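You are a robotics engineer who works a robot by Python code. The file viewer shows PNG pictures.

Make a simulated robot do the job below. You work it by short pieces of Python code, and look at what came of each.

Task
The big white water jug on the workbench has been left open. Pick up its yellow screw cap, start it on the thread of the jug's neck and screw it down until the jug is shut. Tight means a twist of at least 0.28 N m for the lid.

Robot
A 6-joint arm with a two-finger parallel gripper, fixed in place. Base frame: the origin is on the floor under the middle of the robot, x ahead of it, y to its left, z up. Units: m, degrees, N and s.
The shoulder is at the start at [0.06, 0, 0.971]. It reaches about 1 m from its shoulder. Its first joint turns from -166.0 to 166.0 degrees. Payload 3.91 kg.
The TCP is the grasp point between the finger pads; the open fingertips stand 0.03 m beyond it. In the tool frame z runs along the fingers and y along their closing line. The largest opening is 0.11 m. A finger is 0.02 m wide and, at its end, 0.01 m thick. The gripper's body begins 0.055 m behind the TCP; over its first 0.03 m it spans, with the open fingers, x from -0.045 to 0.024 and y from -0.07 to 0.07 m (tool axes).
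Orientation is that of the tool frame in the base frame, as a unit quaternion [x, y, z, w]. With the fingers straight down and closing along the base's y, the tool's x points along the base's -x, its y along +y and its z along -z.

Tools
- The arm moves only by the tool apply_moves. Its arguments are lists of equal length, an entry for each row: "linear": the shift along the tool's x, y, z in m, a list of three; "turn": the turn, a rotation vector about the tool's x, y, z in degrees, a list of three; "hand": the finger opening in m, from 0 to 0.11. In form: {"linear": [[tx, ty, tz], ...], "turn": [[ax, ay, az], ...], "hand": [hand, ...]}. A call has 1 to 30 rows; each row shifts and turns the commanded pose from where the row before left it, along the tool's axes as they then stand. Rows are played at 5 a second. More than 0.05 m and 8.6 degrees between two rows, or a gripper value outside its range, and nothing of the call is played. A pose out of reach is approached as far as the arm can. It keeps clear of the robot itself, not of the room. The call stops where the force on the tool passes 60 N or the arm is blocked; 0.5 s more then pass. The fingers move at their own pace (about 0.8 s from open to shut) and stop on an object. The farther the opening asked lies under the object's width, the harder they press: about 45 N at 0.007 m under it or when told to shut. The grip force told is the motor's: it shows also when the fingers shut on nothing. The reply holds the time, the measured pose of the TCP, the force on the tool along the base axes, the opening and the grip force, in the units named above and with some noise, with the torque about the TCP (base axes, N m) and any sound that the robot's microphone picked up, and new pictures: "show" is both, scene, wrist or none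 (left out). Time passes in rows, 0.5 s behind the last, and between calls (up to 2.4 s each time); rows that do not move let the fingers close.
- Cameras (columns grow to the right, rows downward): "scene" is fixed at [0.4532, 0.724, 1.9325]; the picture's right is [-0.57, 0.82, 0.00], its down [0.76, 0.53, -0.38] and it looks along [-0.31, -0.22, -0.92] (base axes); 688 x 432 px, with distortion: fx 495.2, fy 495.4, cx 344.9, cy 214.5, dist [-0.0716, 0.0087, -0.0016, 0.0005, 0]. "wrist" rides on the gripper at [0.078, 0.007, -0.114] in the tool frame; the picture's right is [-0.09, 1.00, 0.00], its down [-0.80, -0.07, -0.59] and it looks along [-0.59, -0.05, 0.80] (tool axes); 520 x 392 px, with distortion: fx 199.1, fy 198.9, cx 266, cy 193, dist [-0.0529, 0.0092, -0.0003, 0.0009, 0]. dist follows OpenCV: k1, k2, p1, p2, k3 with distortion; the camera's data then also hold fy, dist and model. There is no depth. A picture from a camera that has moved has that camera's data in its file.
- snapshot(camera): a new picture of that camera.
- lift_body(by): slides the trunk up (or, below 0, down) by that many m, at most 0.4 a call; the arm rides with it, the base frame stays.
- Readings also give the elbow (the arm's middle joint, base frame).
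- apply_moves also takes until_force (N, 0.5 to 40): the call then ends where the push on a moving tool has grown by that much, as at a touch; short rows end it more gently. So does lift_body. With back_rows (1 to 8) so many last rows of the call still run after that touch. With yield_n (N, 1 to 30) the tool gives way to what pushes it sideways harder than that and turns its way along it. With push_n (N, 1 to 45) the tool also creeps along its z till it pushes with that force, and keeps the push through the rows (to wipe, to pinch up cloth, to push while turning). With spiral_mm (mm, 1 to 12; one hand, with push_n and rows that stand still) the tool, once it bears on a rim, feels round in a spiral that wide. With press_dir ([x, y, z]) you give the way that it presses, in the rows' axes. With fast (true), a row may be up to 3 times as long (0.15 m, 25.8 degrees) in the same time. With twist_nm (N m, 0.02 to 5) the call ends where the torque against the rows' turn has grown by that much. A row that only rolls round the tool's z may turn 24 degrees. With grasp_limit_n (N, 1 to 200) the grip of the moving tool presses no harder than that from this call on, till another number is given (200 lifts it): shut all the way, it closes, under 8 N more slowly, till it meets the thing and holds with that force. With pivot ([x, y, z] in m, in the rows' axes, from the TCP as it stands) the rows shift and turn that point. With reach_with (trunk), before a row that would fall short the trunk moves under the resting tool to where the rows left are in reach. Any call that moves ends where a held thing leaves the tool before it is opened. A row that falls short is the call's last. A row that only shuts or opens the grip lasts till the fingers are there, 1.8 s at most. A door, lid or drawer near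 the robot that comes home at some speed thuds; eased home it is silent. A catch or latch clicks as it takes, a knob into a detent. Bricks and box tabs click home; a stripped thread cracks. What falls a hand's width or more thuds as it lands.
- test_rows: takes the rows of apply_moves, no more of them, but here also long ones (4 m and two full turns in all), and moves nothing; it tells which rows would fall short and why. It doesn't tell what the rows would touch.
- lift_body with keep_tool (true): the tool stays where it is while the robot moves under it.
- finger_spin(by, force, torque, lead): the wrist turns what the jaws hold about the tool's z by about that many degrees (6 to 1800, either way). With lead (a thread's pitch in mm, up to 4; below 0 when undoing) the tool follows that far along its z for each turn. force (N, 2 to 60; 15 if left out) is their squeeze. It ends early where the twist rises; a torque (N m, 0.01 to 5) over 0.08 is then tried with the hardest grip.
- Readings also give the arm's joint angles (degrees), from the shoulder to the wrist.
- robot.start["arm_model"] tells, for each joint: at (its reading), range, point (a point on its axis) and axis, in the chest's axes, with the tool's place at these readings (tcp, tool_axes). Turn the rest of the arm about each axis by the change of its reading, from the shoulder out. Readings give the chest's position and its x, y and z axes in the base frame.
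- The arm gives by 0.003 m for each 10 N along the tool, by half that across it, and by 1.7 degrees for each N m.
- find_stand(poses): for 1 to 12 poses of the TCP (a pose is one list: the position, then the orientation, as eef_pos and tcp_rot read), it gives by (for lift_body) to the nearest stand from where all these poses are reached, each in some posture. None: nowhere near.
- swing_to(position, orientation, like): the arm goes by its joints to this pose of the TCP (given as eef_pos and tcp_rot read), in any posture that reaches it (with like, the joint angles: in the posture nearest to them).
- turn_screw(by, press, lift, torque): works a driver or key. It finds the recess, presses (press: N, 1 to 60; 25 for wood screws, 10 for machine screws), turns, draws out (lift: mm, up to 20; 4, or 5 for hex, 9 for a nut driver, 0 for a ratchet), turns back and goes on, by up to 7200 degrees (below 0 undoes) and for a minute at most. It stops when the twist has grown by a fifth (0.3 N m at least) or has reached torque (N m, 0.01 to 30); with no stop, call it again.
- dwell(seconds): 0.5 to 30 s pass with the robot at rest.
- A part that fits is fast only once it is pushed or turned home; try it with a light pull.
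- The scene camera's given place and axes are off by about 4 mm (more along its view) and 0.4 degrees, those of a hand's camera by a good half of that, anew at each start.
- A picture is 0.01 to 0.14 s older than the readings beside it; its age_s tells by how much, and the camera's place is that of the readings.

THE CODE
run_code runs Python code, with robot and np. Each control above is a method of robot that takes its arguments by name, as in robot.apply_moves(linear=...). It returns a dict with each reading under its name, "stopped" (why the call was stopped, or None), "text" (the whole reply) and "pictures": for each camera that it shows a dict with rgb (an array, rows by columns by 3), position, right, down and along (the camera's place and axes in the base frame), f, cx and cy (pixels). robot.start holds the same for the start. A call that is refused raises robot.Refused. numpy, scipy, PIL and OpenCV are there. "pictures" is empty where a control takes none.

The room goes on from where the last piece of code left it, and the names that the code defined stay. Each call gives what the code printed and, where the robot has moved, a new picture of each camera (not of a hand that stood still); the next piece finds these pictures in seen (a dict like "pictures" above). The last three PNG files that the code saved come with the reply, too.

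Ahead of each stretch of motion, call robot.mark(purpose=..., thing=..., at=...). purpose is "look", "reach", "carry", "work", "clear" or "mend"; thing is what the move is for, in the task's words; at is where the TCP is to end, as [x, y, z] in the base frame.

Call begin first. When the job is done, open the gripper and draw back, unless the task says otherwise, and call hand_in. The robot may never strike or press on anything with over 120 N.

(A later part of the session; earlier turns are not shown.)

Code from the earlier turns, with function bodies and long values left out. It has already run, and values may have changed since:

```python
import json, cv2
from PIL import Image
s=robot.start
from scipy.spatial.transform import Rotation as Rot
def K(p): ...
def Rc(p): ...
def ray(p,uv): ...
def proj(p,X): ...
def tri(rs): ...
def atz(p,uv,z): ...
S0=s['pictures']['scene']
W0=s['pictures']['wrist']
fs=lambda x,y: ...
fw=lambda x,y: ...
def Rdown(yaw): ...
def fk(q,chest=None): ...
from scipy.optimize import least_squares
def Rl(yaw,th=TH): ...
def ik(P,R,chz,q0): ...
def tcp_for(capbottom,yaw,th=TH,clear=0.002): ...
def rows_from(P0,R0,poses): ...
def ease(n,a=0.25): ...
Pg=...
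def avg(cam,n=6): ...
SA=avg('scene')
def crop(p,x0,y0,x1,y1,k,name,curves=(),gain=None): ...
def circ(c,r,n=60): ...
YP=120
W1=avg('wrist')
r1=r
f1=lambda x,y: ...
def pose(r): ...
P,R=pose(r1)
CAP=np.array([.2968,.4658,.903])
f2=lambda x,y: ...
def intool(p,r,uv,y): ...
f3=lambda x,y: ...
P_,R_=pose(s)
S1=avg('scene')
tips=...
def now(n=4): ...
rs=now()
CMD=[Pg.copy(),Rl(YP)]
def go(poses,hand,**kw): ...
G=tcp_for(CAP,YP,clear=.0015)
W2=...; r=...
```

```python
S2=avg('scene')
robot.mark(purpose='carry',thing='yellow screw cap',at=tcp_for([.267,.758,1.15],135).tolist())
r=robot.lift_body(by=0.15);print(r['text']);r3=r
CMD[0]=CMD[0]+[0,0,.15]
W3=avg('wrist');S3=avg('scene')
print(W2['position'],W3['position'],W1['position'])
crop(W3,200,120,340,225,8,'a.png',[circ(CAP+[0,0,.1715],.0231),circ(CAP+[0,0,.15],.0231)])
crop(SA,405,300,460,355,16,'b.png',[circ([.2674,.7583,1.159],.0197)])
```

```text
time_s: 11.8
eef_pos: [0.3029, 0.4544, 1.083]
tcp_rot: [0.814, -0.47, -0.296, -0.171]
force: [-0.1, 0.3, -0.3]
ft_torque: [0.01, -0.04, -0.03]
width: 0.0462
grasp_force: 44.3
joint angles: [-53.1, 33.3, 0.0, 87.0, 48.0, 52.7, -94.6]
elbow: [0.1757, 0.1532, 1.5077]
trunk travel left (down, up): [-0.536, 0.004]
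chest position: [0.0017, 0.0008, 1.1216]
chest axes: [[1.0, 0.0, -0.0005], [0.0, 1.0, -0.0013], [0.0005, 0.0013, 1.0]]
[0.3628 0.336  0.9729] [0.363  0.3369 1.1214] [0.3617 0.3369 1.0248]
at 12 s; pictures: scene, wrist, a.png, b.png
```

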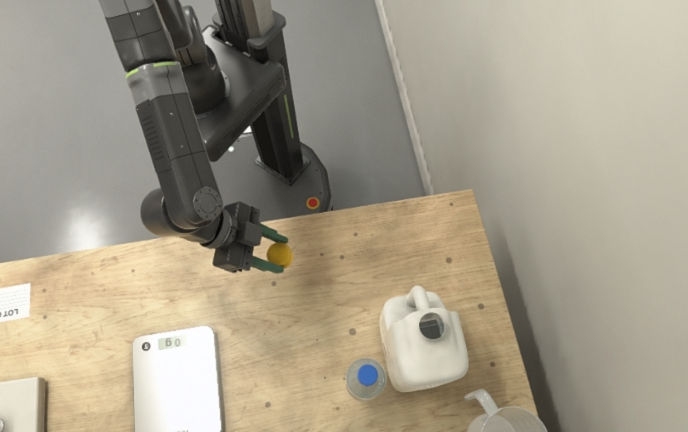

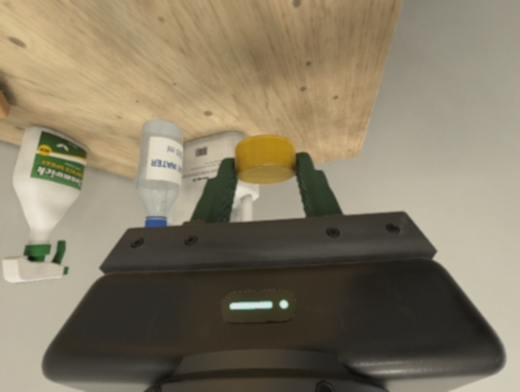

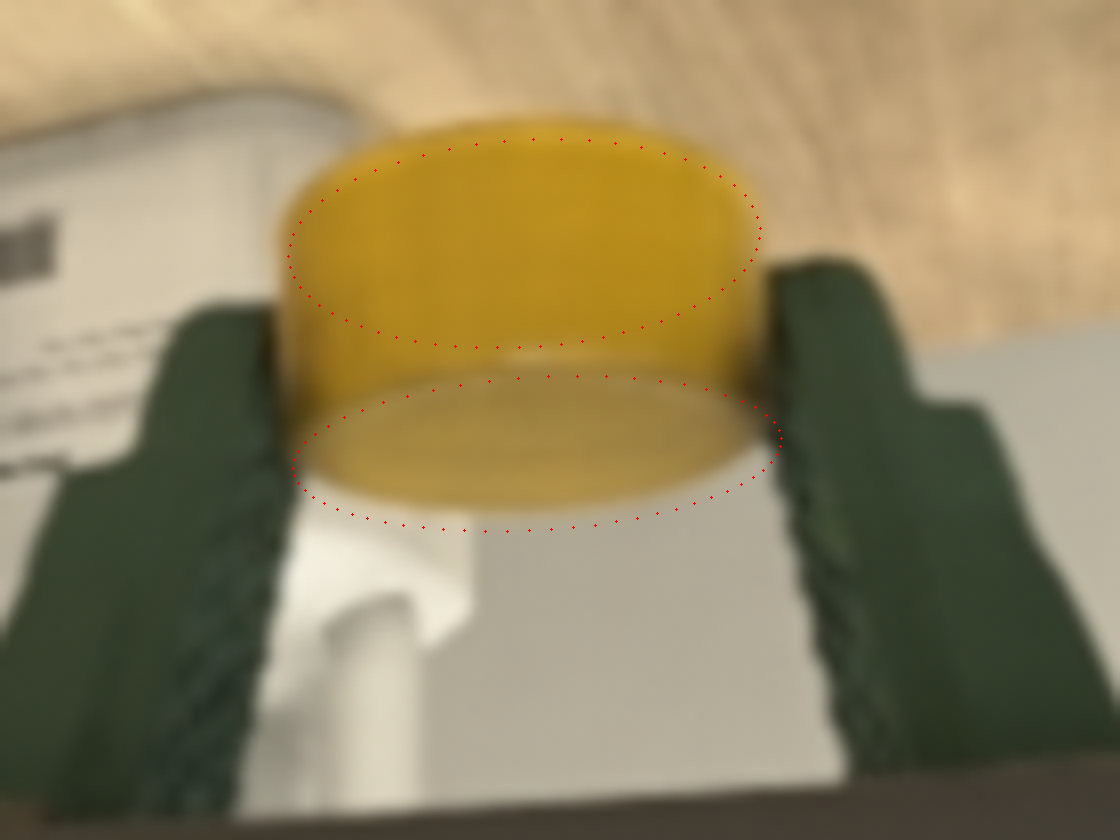

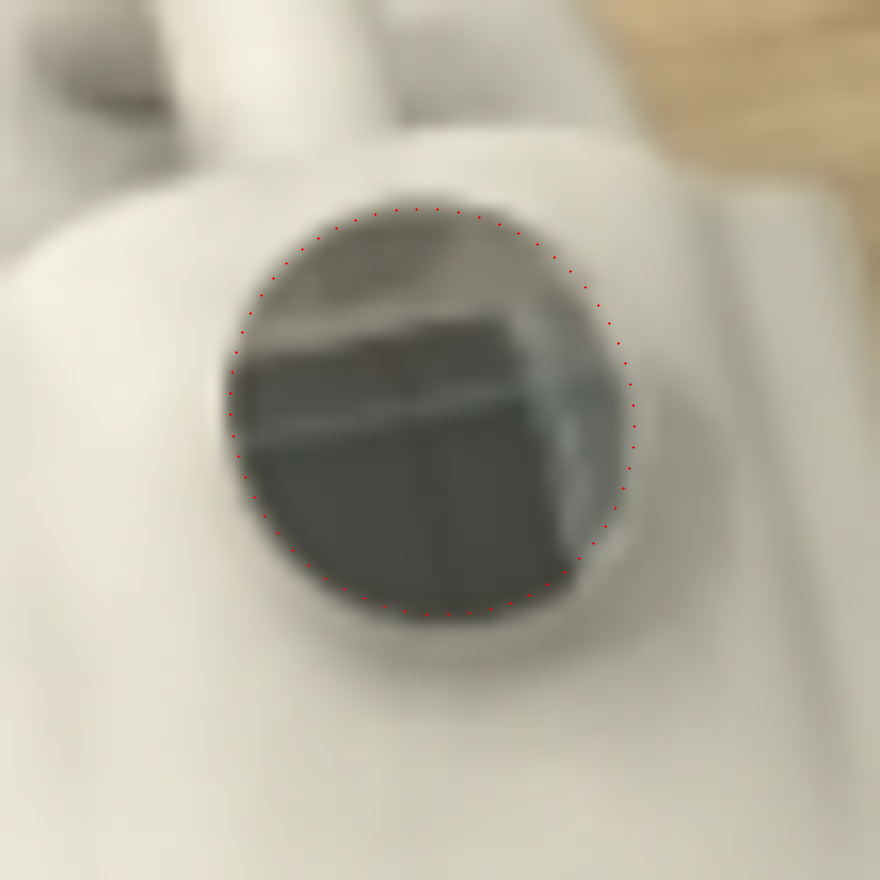

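```python
# cap bottom centre in tool frame
CT=Rl(YP).inv().apply(CAP-np.array([.3025,.4545,.9345]));print(CT);CT[1]=0
def tcp(cb,yaw): return np.array(cb)-Rl(yaw).apply(CT)
NK=np.array([.2674,.7583,1.159])
c0=CMD[0]+Rl(YP).apply(CT)
def bez(ps,t):
    ps=[np.array(p,float) for p in ps]
    while len(ps)>1: ps=[a+(b-a)*t for a,b in zip(ps,ps[1:])]
    return ps[0]
for Y0 in [125,130,135,140]:
    c3=NK+[0,0,.022]
    poses=[(tcp(bez([c0,c0+[0,0.02,.12],[.272,.62,1.22],c3],e),YP+(Y0-YP)*e),Rl(YP+(Y0-YP)*e)) for e in ease(14)]
    ex=[(tcp(NK-[0,0,.008],y),Rl(y)) for y in np.arange(Y0,0,-10)]
    L,T=rows_from(CMD[0],CMD[1],poses+ex)
    print(Y0,max(np.linalg.norm(L,axis=1)),robot.test_rows(linear=L,turn=T,hand=[0]*len(L))['text'])
print(np.array([p+r_.apply(CT) for p,r_ in poses]))
print('blue cap',tri([ray(SA,(367.3,374.8)),ray(W3,(156,222))]))
```

```text
[ 0.0106 -0.0007  0.0323]
125 0.03813658430045849 every row is in reach
130 0.038201488575625636 every row is in reach
135 0.038278384826641865 every row is in reach
140 0.03836616038430366 every row is in reach
[[0.2963 0.4675 1.0572]
 [0.2961 0.4709 1.0712]
 [0.2953 0.4788 1.093 ]
 [0.2933 0.4944 1.1199]
 [0.2906 0.5149 1.1429]
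 [0.2872 0.5397 1.1617]
 [0.2836 0.5681 1.1763]
 [0.2798 0.5998 1.1867]
 [0.2761 0.634  1.1927]
 [0.2727 0.6704 1.1943]
 [0.2699 0.7083 1.1914]
 [0.2683 0.7359 1.1866]
 [0.2676 0.7527 1.1825]
 [0.2674 0.7583 1.181 ]]
blue cap (array([0.3813, 0.7174, 1.0813]), [np.float64(0.0017980031857601406), np.float64(0.001798003185760303)])
at 12 s; pictures: scene, wrist
```

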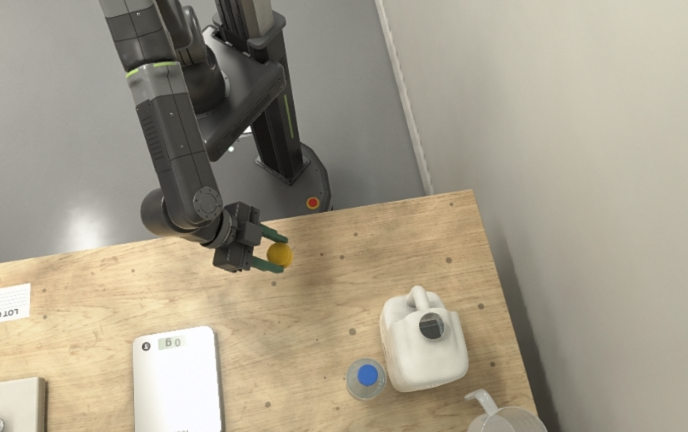

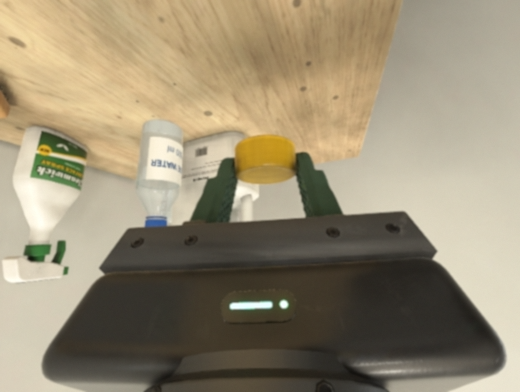

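```python
Y0=135;c3=NK+[0,0,.03]
poses=[(tcp(bez([c0,c0+[0,0.02,.12],[.272,.62,1.22],c3],e),YP+(Y0-YP)*e),Rl(YP+(Y0-YP)*e)) for e in ease(14)]
robot.mark(purpose='carry',thing='yellow screw cap',at=tcp(NK-[0,0,.005],Y0).tolist())
r=go(poses,0.0);r4=r
W4=avg('wrist');S4=avg('scene')
crop(W4,200,75,340,200,8,'a.png',[circ(c3+[0,0,.0215],.0231),circ(c3,.0231),circ(NK,.0197)])
crop(S4,405,295,465,355,14,'b.png',[circ(c3+[0,0,.0215],.0231)])
crop(W4,200,75,340,200,8,'c.png')
```

```text
time_s: 15.0
eef_pos: [0.2756, 0.7499, 1.2211]
tcp_rot: [0.869, -0.358, -0.314, -0.132]
force: [0.1, 0.0, 0.4]
ft_torque: [-0.02, -0.03, -0.03]
width: 0.0462
grasp_force: 44.6
joint angles: [-68.8, 60.2, 0.0, 15.7, 36.0, 86.0, -63.0]
elbow: [0.1878, 0.326, 1.3798]
joints allow a turn about the tool's z of: [230.0, -110.0]
trunk travel left (down, up): [-0.536, 0.004]
chest position: [0.0004, 0.0022, 1.1209]
chest axes: [[1.0, 0.0, -0.0004], [0.0, 1.0, -0.0026], [0.0004, 0.0026, 1.0]]
err [-0.0007  0.0005  0.0006] [ 0.0746 -0.2979  0.1241]
at 15 s; pictures: scene, wrist, a.png, b.png, c.png
```

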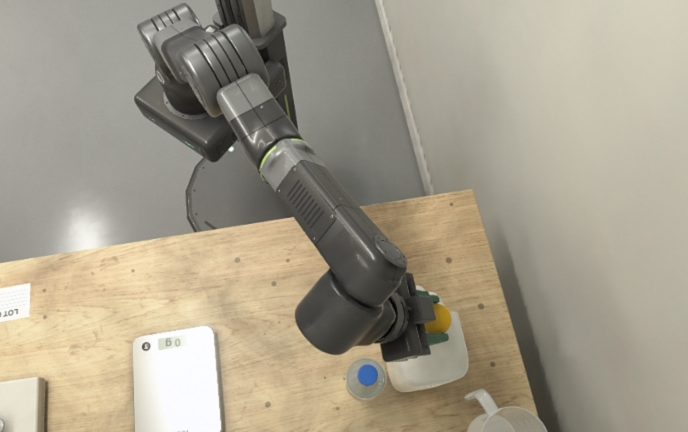

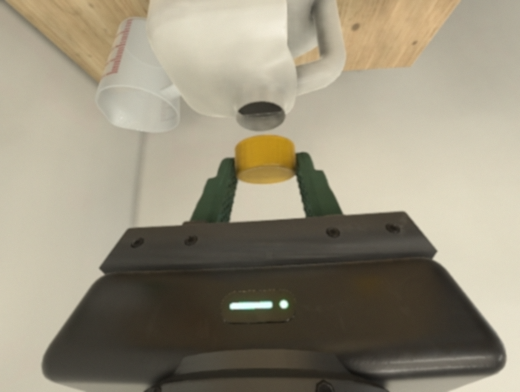

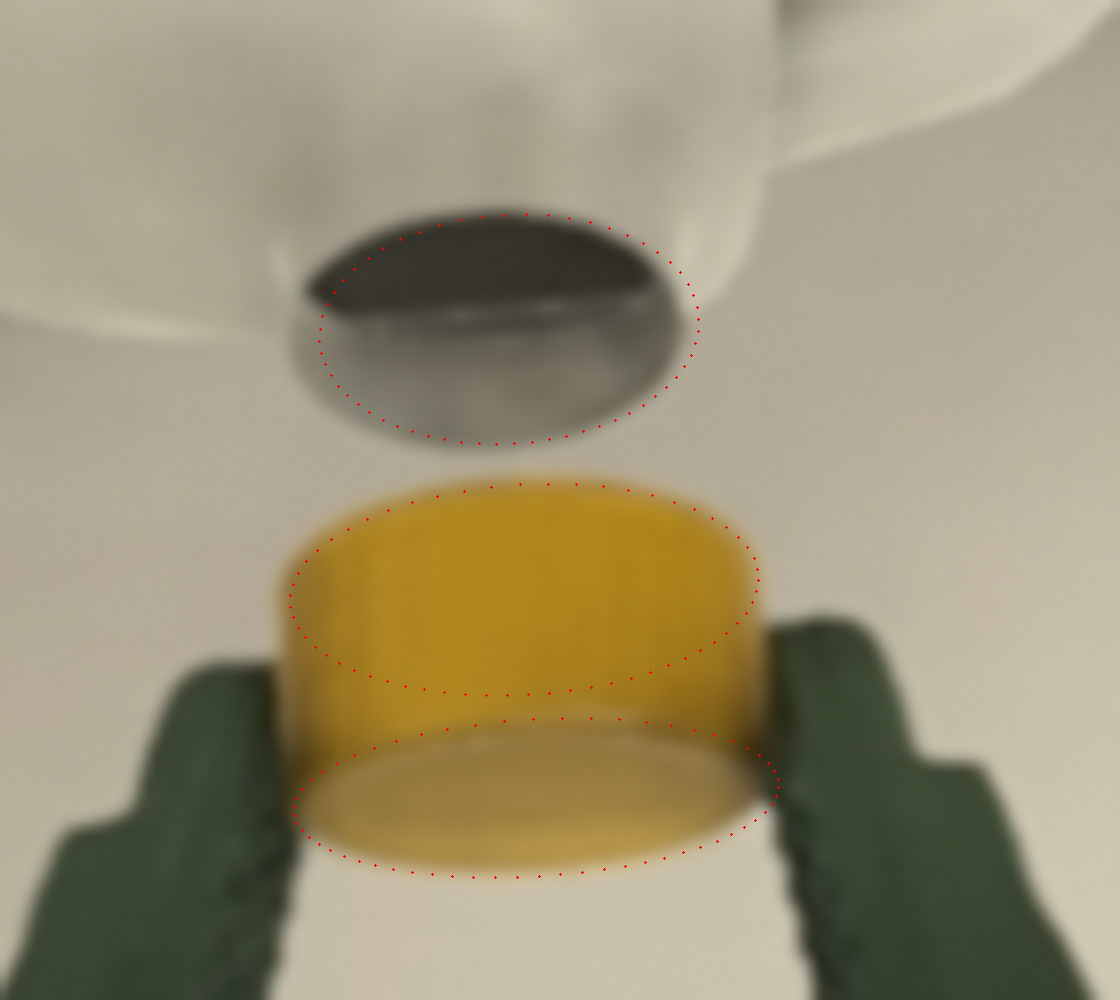

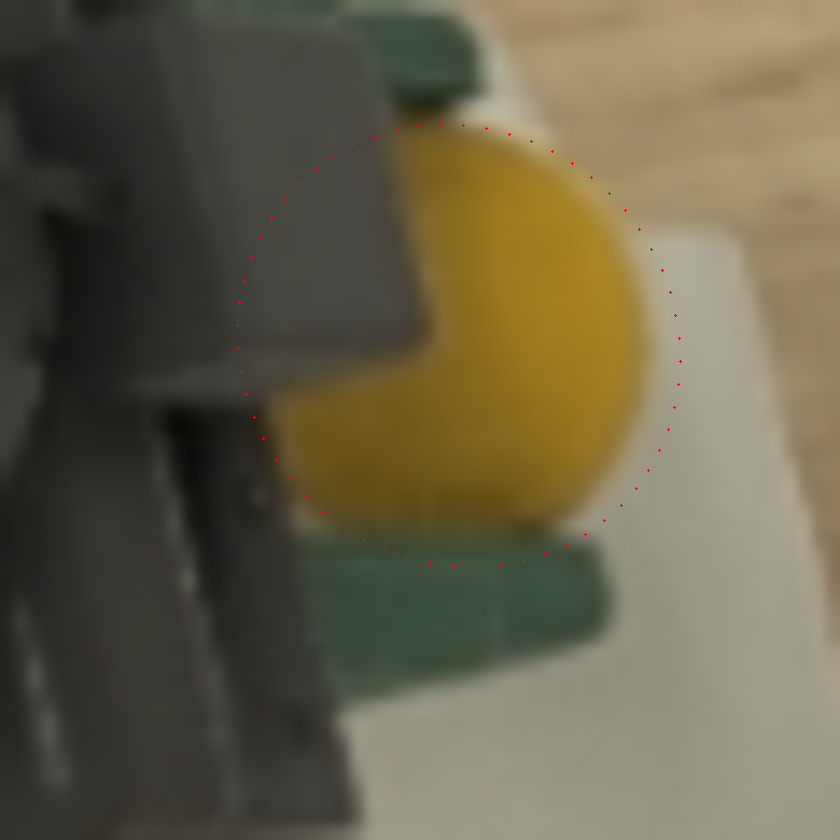

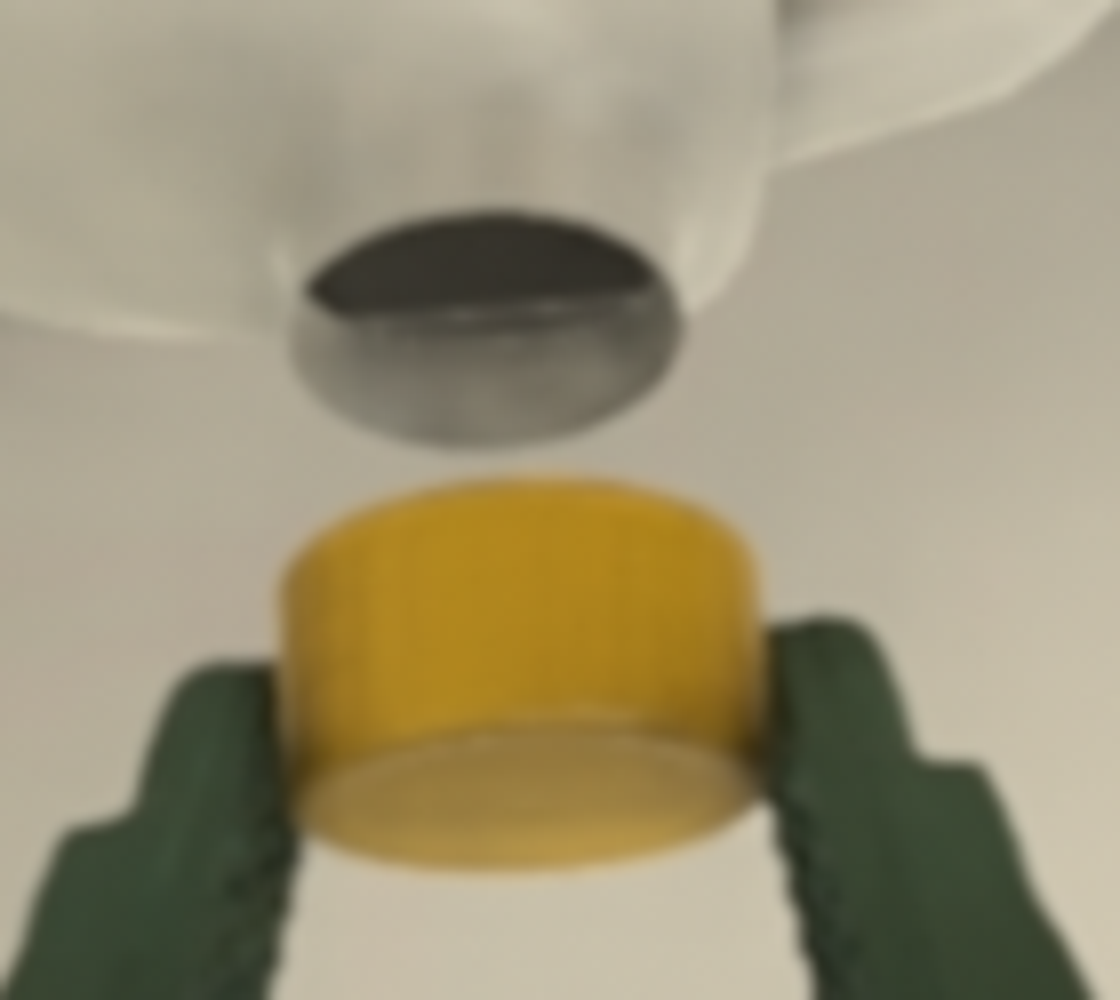

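```python
from scipy.ndimage import map_coordinates,gaussian_filter1d
def edge_pts(img,cen,pts,w=4,sign=-1):
    out=[]
    for p in pts:
        d=p-cen;d=d/np.linalg.norm(d);t=np.arange(-w,w,.05);xy=p+t[:,None]*d
        v=map_coordinates(img,[xy[:,1],xy[:,0]],order=3);g=gaussian_filter1d(v,8,order=1)*sign*20
        i=g.argmax();out.append(np.r_[xy[i],g[i]])
    return np.array(out)
def capsil(p,c,Rr=.0237,H=.0215,fl=.0015,tilt=(0,0)):
    X=np.vstack([circ([0,0,z],r_,90) for z,r_ in [(0,Rr),(H-fl,Rr),(H-.3*fl,Rr-.3*fl),(H,Rr-fl)]])
    X=Rot.from_rotvec([tilt[0],tilt[1],0]).apply(X)+c
    return cv2.convexHull(proj(p,X).astype(np.float32))[:,0].astype(float)
def sdist(poly,pts):
    a=poly;b=np.roll(poly,-1,0);e=b-a;k=np.linalg.norm(e,axis=1)>.05;a=a[k];e=e[k];n=np.c_[e[:,1],-e[:,0]];n/=np.linalg.norm(n,axis=1)[:,None]
    if ((a-poly.mean(0))*n).sum()<0:n=-n
    return np.einsum('pij,ij->pi',pts[:,None,:2]-a,n).max(1)
def resamp(poly,n=72):
    P=np.vstack([poly,poly[:1]]);d=np.r_[0,np.cumsum(np.linalg.norm(np.diff(P,axis=0),axis=1))];t=np.linspace(0,d[-1],n,endpoint=False)
    return np.c_[np.interp(t,d,P[:,0]),np.interp(t,d,P[:,1])]
yel=lambda p:p['rgbf'][...,0]-p['rgbf'][...,2]
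lum=lambda p:p['rgbf'].mean(2)
def capedges(p,c,w=4):
    sl=resamp(capsil(p,c));return edge_pts(yel(p),sl.mean(0),sl,w)
def show(p,E,box,k,name,polys=()):
    x0,y0,x1,y1=box;im=np.array(Image.fromarray(p['rgb'][y0:y1,x0:x1]).resize(((x1-x0)*k,(y1-y0)*k),Image.BICUBIC))
    for q in polys: cv2.polylines(im,[((q-[x0,y0]+.5)*k-.5).round().astype(np.int32)],True,(0,0,255),1)
    for e in E: cv2.circle(im,tuple(((e[:2]-[x0,y0]+.5)*k-.5).round().astype(int).tolist()),2,(255,0,0),-1)
    if name: Image.fromarray(im).save(name)
    return im
Es=capedges(S4,c3+[.001,-.002,0]);Es=Es[(Es[:,0]>439)&(Es[:,1]<331)]
Ew=capedges(W4,c3)
fc=least_squares(lambda x:np.r_[sdist(capsil(S4,x[:3],x[3],x[4]),Es),sdist(capsil(W4,x[:3],x[3],x[4]),Ew)],np.r_[c3,.0237,.0215],loss='soft_l1',f_scale=.3,diff_step=1e-4,x_scale=.001)
print('cap',fc.x,fc.x[:3]-c3,np.std(fc.fun))
def neckedges(p,c,w=4):
    sl=proj(p,circ(c,.02,72));return edge_pts(lum(p),sl.mean(0),sl,w,1)
Ns=neckedges(SA,NK,2);Nw=neckedges(W4,NK+[.0017,.0017,0],2)
fn=least_squares(lambda x:np.r_[sdist(proj(SA,circ(x[:3],x[3],90)),Ns),sdist(proj(W4,circ(x[:3],x[3],90)),Nw)],np.r_[NK,.02],loss='soft_l1',f_scale=.3,x_scale=.001)
print('neck',fn.x,np.std(fn.fun));print('neck-cap',fn.x[:3]-fc.x[:3])
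# each camera alone, z fixed
for nm,pc,Ec,pn,En in [('scene',S4,Es,SA,Ns),('wrist',W4,Ew,W4,Nw)]:
    a=least_squares(lambda x:sdist(capsil(pc,np.r_[x,fc.x[2]],fc.x[3],fc.x[4]),Ec),fc.x[:2],loss='soft_l1',f_scale=.3,diff_step=1e-4,x_scale=.001)
    b=least_squares(lambda x:sdist(proj(pn,circ(np.r_[x[:2],fn.x[2]],x[2],90)),En),np.r_[fn.x[:2],.02],loss='soft_l1',f_scale=.3,x_scale=.001)
    print(nm,a.x,b.x,b.x[:2]-a.x,np.std(a.fun),np.std(b.fun))
i1=show(S4,Es,(410,295,465,350),12,None,[capsil(S4,fc.x[:3],*fc.x[3:])]);i2=show(SA,Ns,(405,298,460,353),12,None,[proj(SA,circ(fn.x[:3],fn.x[3]))])
Image.fromarray(np.hstack([i1,i2])).save('a.png')
_=show(W4,np.vstack([Ew,Nw]),(215,90,315,190),10,'b.png',[capsil(W4,fc.x[:3],*fc.x[3:]),proj(W4,circ(fn.x[:3],fn.x[3]))])
```

```text
cap [0.2697 0.7566 1.1901 0.0228 0.0212] [ 0.0023 -0.0017  0.0011] 0.5532413613731808
neck [0.2699 0.7588 1.1602 0.0201] 0.6558324400039818
neck-cap [ 0.0002  0.0022 -0.03  ]
scene [0.2681 0.7552] [0.2682 0.7582 0.02  ] [0.0001 0.003 ] 0.0722981427562483 0.3741346636833647
wrist [0.2698 0.7566] [0.2702 0.7589 0.0202] [0.0004 0.0023] 0.41270070849708296 0.13660738588407811
at 15 s; pictures: a.png, b.png
```

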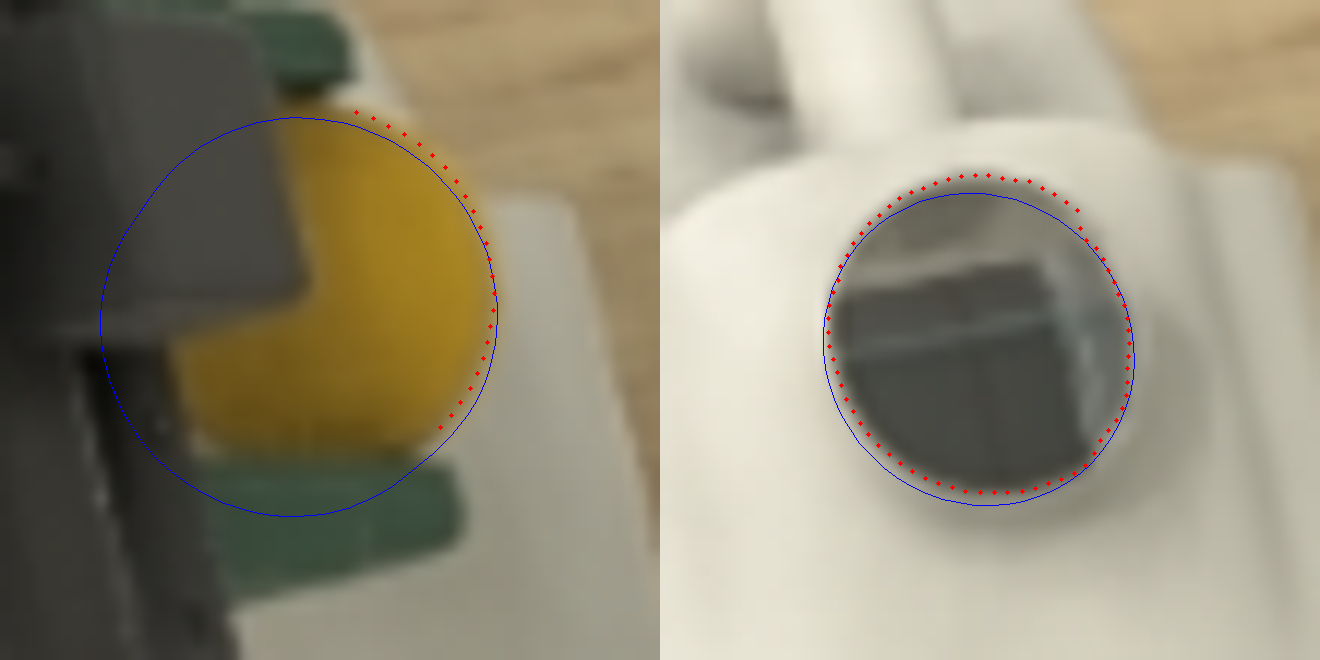

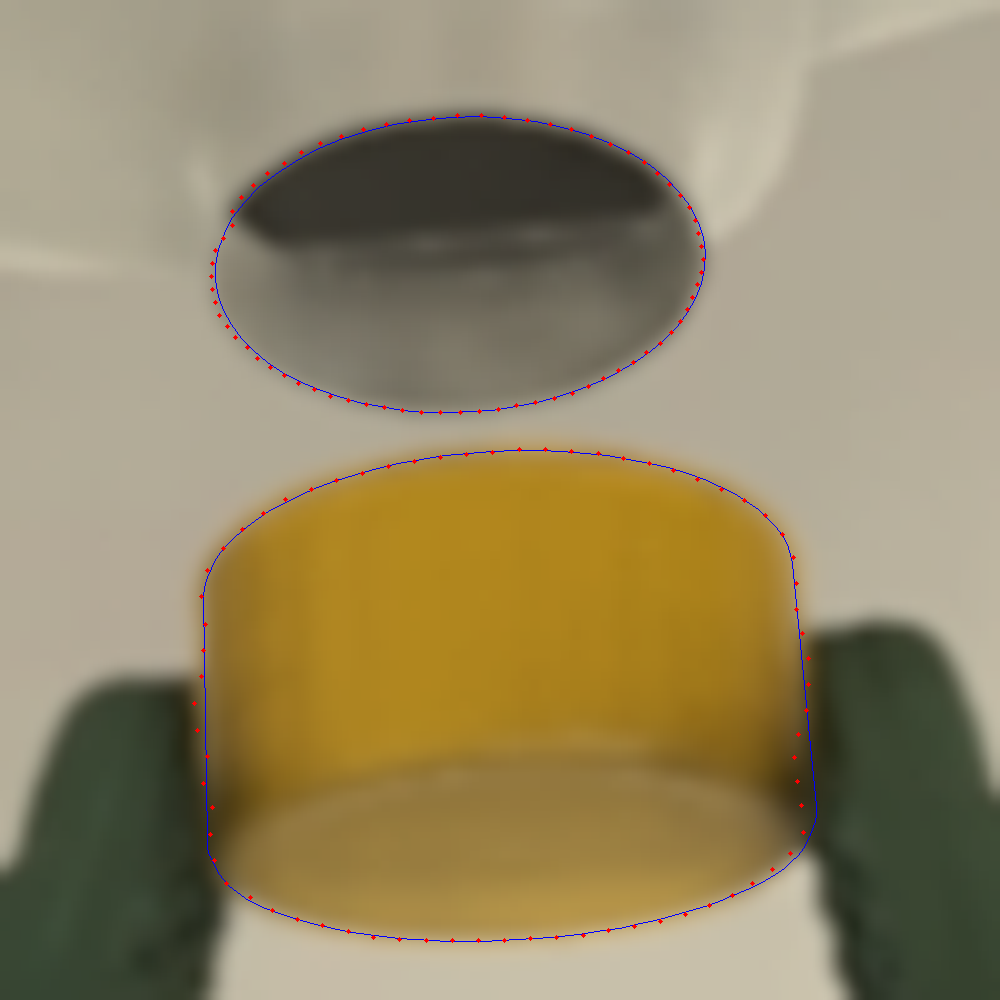

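```python
NK=np.array([.2675,.7610,1.159])
zs=[1.182,1.174,1.166,1.162]+list(np.arange(1.1595,1.140,-.002))
poses=[(tcp(np.r_[NK[:2] if i else (NK[:2]+c3[:2])/2,z],Y0),Rl(Y0)) for i,z in enumerate(zs)]
robot.mark(purpose='carry',thing='yellow screw cap',at=tcp(NK-[0,0,.008],Y0).tolist())
r=go(poses,0.0,until_force=4);r5=r
def capnow(r):
    P,R=pose(r);z=R.apply([0,0,1]);return P+R.apply(CT),np.degrees(np.arctan2(z[1],z[0]))
print(capnow(r))
W5=avg('wrist');S5=avg('scene')
crop(W5,200,75,340,200,8,'a.png')
```

```text
time_s: 17.7
eef_pos: [0.2768, 0.7515, 1.1859]
tcp_rot: [0.869, -0.359, -0.314, -0.133]
force: [-1.0, 0.8, -0.2]
ft_torque: [0.01, 0.0, 0.06]
width: 0.0462
grasp_force: 44.4
joint angles: [-68.9, 61.1, 0.0, 19.2, 36.3, 82.4, -65.6]
elbow: [0.1901, 0.3307, 1.3737]
joints allow a turn about the tool's z of: [230.0, -100.0]
trunk travel left (down, up): [-0.536, 0.004]
chest position: [0.0003, 0.0022, 1.1209]
chest axes: [[1.0, 0.0, -0.0003], [0.0, 1.0, -0.0026], [0.0003, 0.0026, 1.0]]
stopped in row 9: the force on the tool changed by as much as was asked; the commanded pose now lies on the row's line, as far along as the tool got
err [ 0.0004 -0.0006  0.0129] [ 0.1379 -0.324  -0.0117]
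(array([0.268 , 0.7605, 1.1544]), np.float64(134.59766671339244))
at 18 s; pictures: scene, wrist, a.png
```

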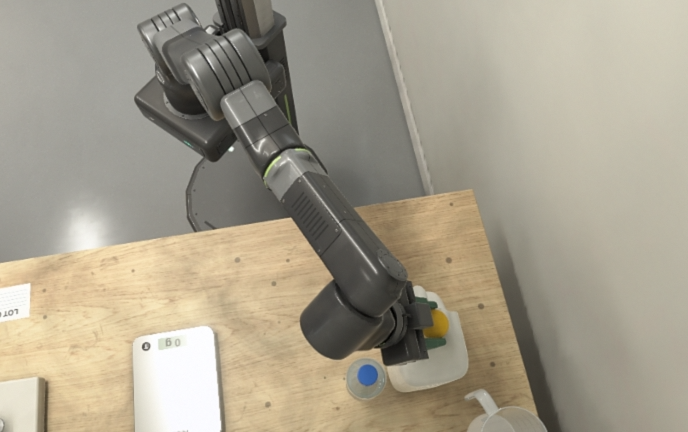

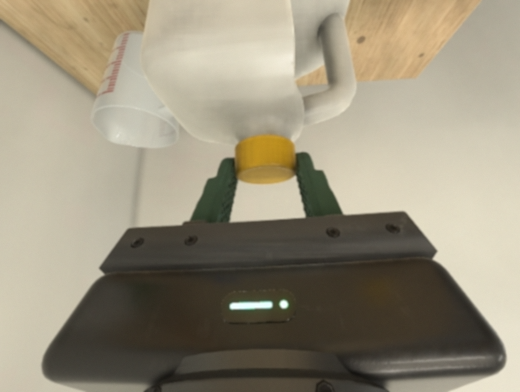

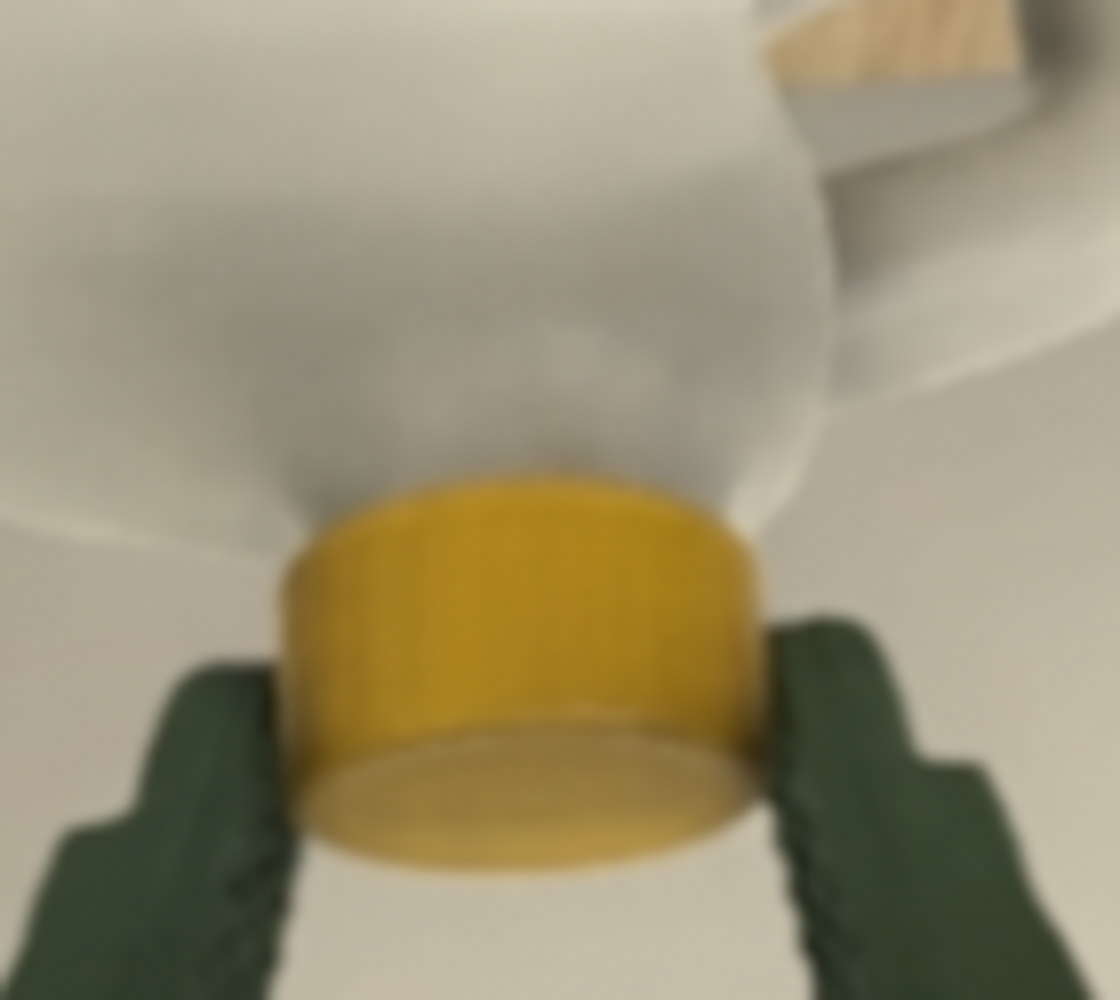

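```python
DN=Rl(0).inv().apply([0,0,-1]);print(DN)
def rep(r):
    c,y=capnow(r);P,R=pose(r);F=np.array(r.get('mean force',r['force']));Tq=np.array(r['ft_torque'])+np.cross(P-c-[0,0,.01],F)
    print(r['text']);print('>> cap',c,'yaw',round(y,1),'tilt',np.degrees(R.apply(-DN)[:2]),'F',F,'T at cap',Tq)
def jugshift(p,box=(375,345,475,395)):
    x0,y0,x1,y1=box;a=lum(SA)[y0:y1,x0:x1].astype(np.float32);b=lum(p)[y0:y1,x0:x1].astype(np.float32)
    return cv2.phaseCorrelate(a,b)
robot.mark(purpose='work',thing='yellow screw cap',at=tcp(NK-[0,0,.008],Y0).tolist())
n=4
r=robot.apply_moves(linear=[[0,0,0]]*n,turn=[[0,0,0]]*n,hand=[0]*n,push_n=7,press_dir=DN.tolist());rep(r);r6=r
W6=avg('wrist');S6=avg('scene')
crop(W6,200,75,340,200,8,'a.png')
def overlay(p,name):
    a=lum(SA);b=lum(p);im=np.dstack([a,b,b]).astype(np.uint8)[275:400,365:485]
    Image.fromarray(im).resize((840,875),Image.BICUBIC).save(name)
overlay(S6,'b.png')
```

```text
[0.6428 0.     0.766 ]
time_s: 18.9
eef_pos: [0.2768, 0.7515, 1.1859]
tcp_rot: [0.868, -0.359, -0.316, -0.132]
force: [-1.8, 3.9, 6.0]
mean force: [-1.17, 4.14, 6.31]
ft_torque: [-0.13, -0.01, 0.01]
width: 0.0462
grasp_force: 45.1
joint angles: [-68.8, 61.1, 0.0, 19.2, 36.5, 82.4, -65.6]
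elbow: [0.1901, 0.3307, 1.3737]
joints allow a turn about the tool's z of: [230.0, -100.0]
trunk travel left (down, up): [-0.536, 0.004]
chest position: [0.0, 0.0022, 1.1209]
chest axes: [[1.0, 0.0001, 0.0], [-0.0001, 1.0, -0.0025], [0.0, 0.0025, 1.0]]
>> cap [0.2679 0.7605 1.1544] yaw 134.9 tilt [-0.0476 -0.1359] F [-1.17  4.14  6.31] T at cap [-0.2758 -0.0914  0.0364]
at 19 s; pictures: scene, wrist, a.png, b.png
```

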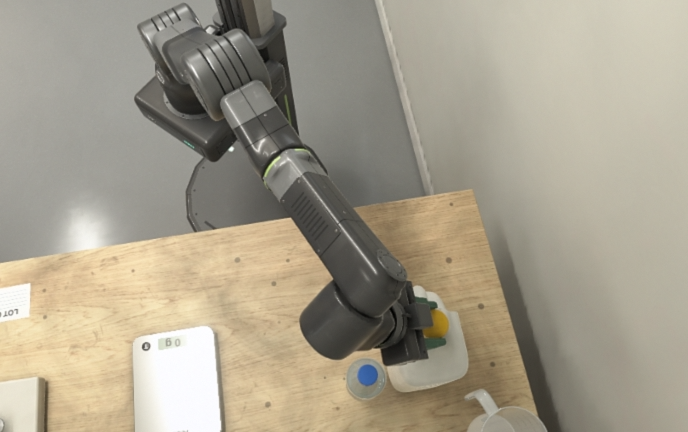

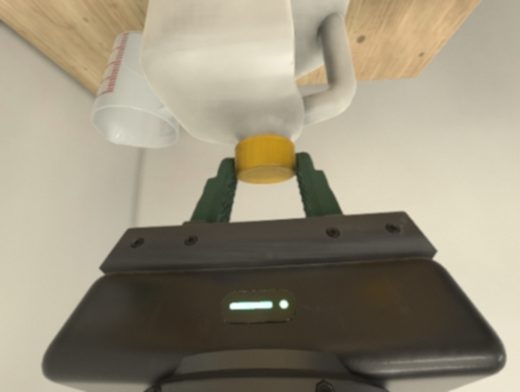

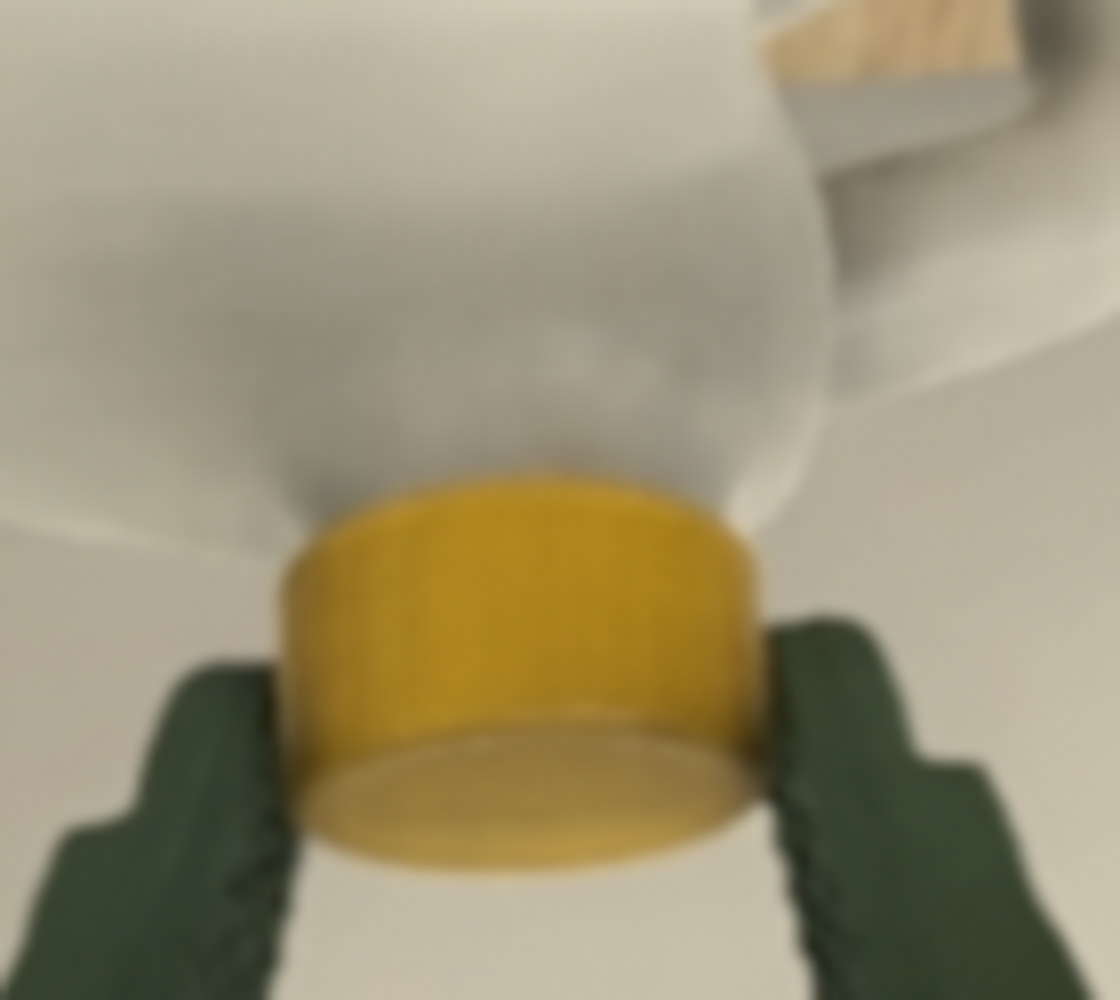

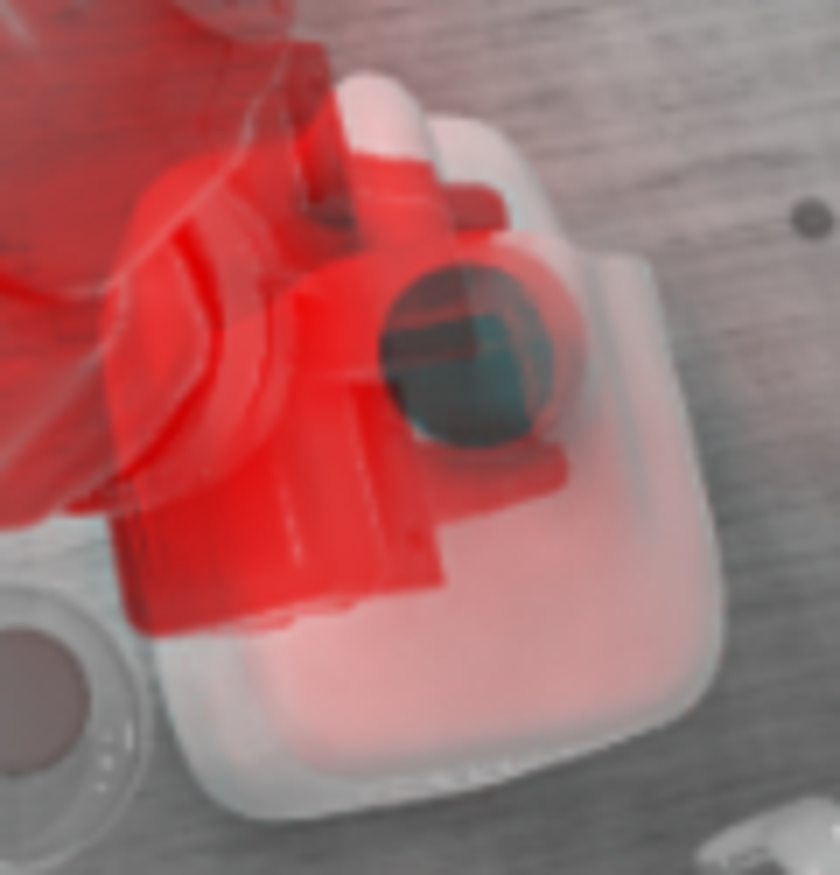

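```python
def stroke(steps,shift=(0,0,0),yaw0=None,**kw):
    n=len(steps);y=yaw0;L=[]
    for a in steps:
        L.append(Rl(y).inv().apply(np.array(shift)*a/sum(steps)).tolist());y-=a
    r=robot.apply_moves(linear=L,turn=[(DN*a).tolist() for a in steps],hand=[0]*n,pivot=CT.tolist(),**kw);rep(r);return r
robot.mark(purpose='work',thing='yellow screw cap',at=tcp([.2675,.761,1.153],15).tolist())
r=stroke([4,7,8,8,8,8,8,6,3],yaw0=135,push_n=5,press_dir=DN.tolist(),twist_nm=.3);r7=r
W7=avg('wrist');S7=avg('scene')
crop(W7,200,75,340,200,8,'a.png');overlay(S7,'b.png')
```

```text
time_s: 21.1
eef_pos: [0.2625, 0.7479, 1.1854]
tcp_rot: [-0.571, 0.745, 0.213, 0.27]
force: [-3.0, 0.3, 4.3]
ft_torque: [0.14, 0.2, 0.03]
width: 0.0462
grasp_force: 44.6
joint angles: [-80.3, 48.4, 0.0, 50.6, -4.5, 40.8, 7.6]
elbow: [0.1073, 0.2848, 1.4412]
joints allow a turn about the tool's z of: [160.0, -180.0]
trunk travel left (down, up): [-0.536, 0.004]
chest position: [-0.0011, 0.0032, 1.1214]
chest axes: [[1.0, -0.0002, 0.0005], [0.0002, 1.0, -0.0021], [-0.0005, 0.0021, 1.0]]
>> cap [0.2655 0.7603 1.154 ] yaw 75.7 tilt [ 0.4386 -0.3657] F [-3.   0.3  4.3] T at cap [ 0.0802  0.1486 -0.0081]
at 21 s; pictures: scene, wrist, a.png, b.png
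```

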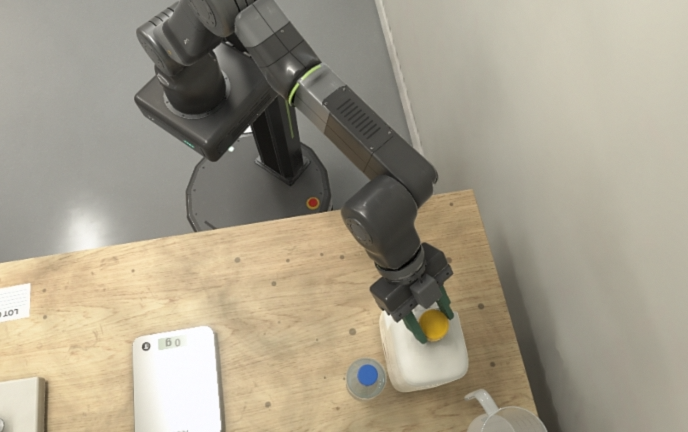

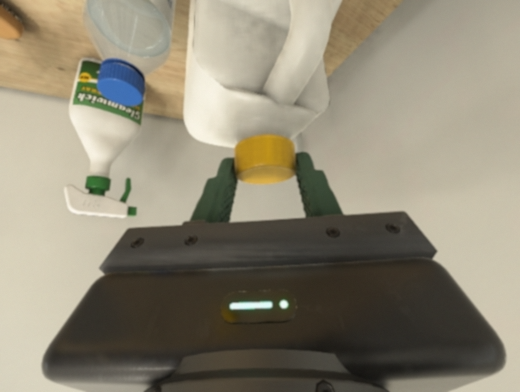

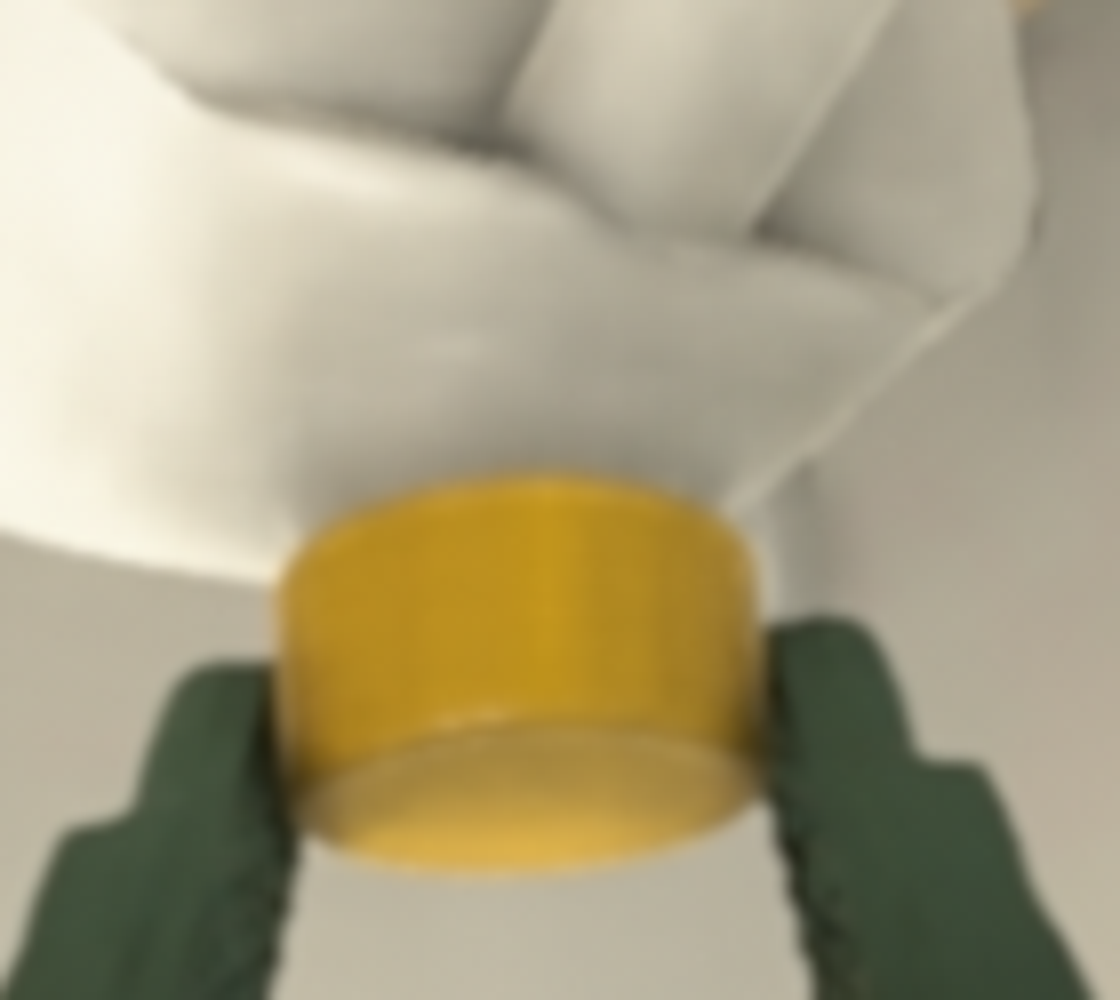

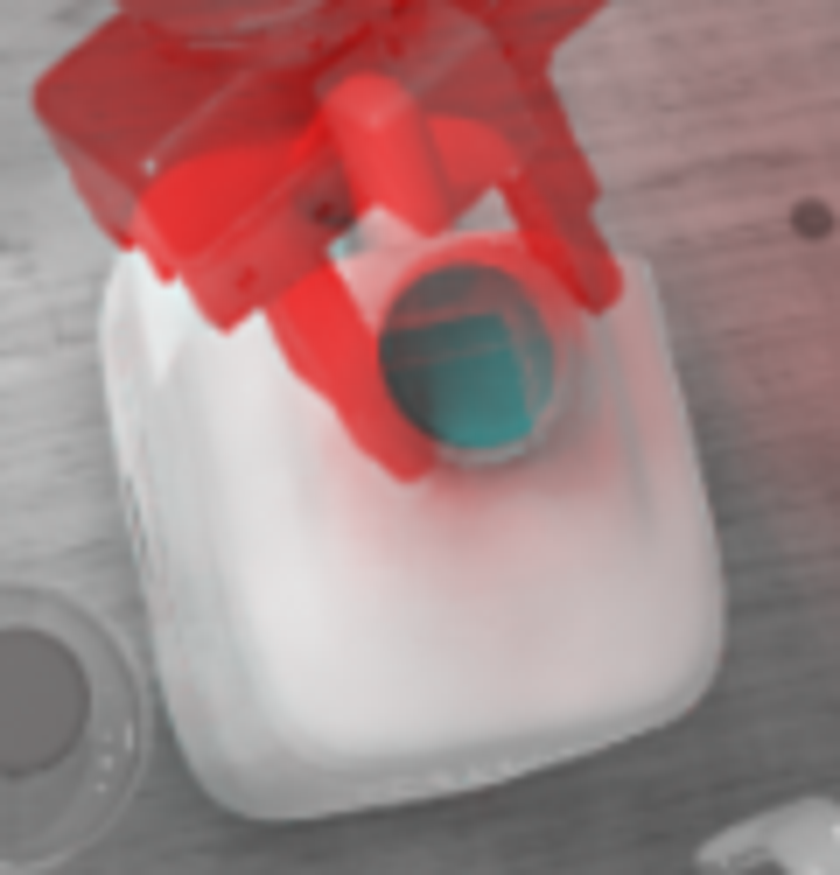

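```python
r=stroke([4,7,8,8,8,8,8,6,3],shift=(-.001,.0004,0),yaw0=75,push_n=5,press_dir=DN.tolist(),twist_nm=.3);r8=r
W8=avg('wrist');S8=avg('scene')
crop(W8,200,75,340,200,8,'a.png');overlay(S8,'b.png')
```

```text
time_s: 23.4
eef_pos: [0.2522, 0.7582, 1.1856]
tcp_rot: [-0.124, 0.931, 0.048, 0.339]
force: [-3.4, 3.4, 2.3]
ft_torque: [0.09, -0.11, 0.13]
width: 0.0462
grasp_force: 44.7
joint angles: [-88.7, 62.8, 0.0, 28.5, -39.0, 77.9, 78.3]
elbow: [0.0683, 0.3608, 1.3601]
joints allow a turn about the tool's z of: [90.0, -250.0]
trunk travel left (down, up): [-0.536, 0.004]
chest position: [-0.0012, 0.0041, 1.1211]
chest axes: [[1.0, -0.0001, 0.0007], [0.0001, 1.0, -0.0029], [-0.0007, 0.0029, 1.0]]
>> cap [0.2644 0.7617 1.1541] yaw 15.6 tilt [ 0.0257 -0.3082] F [-3.4  3.4  2.3] T at cap [ 0.0089 -0.1551  0.0767]
at 23 s; pictures: scene, wrist, a.png, b.png
```

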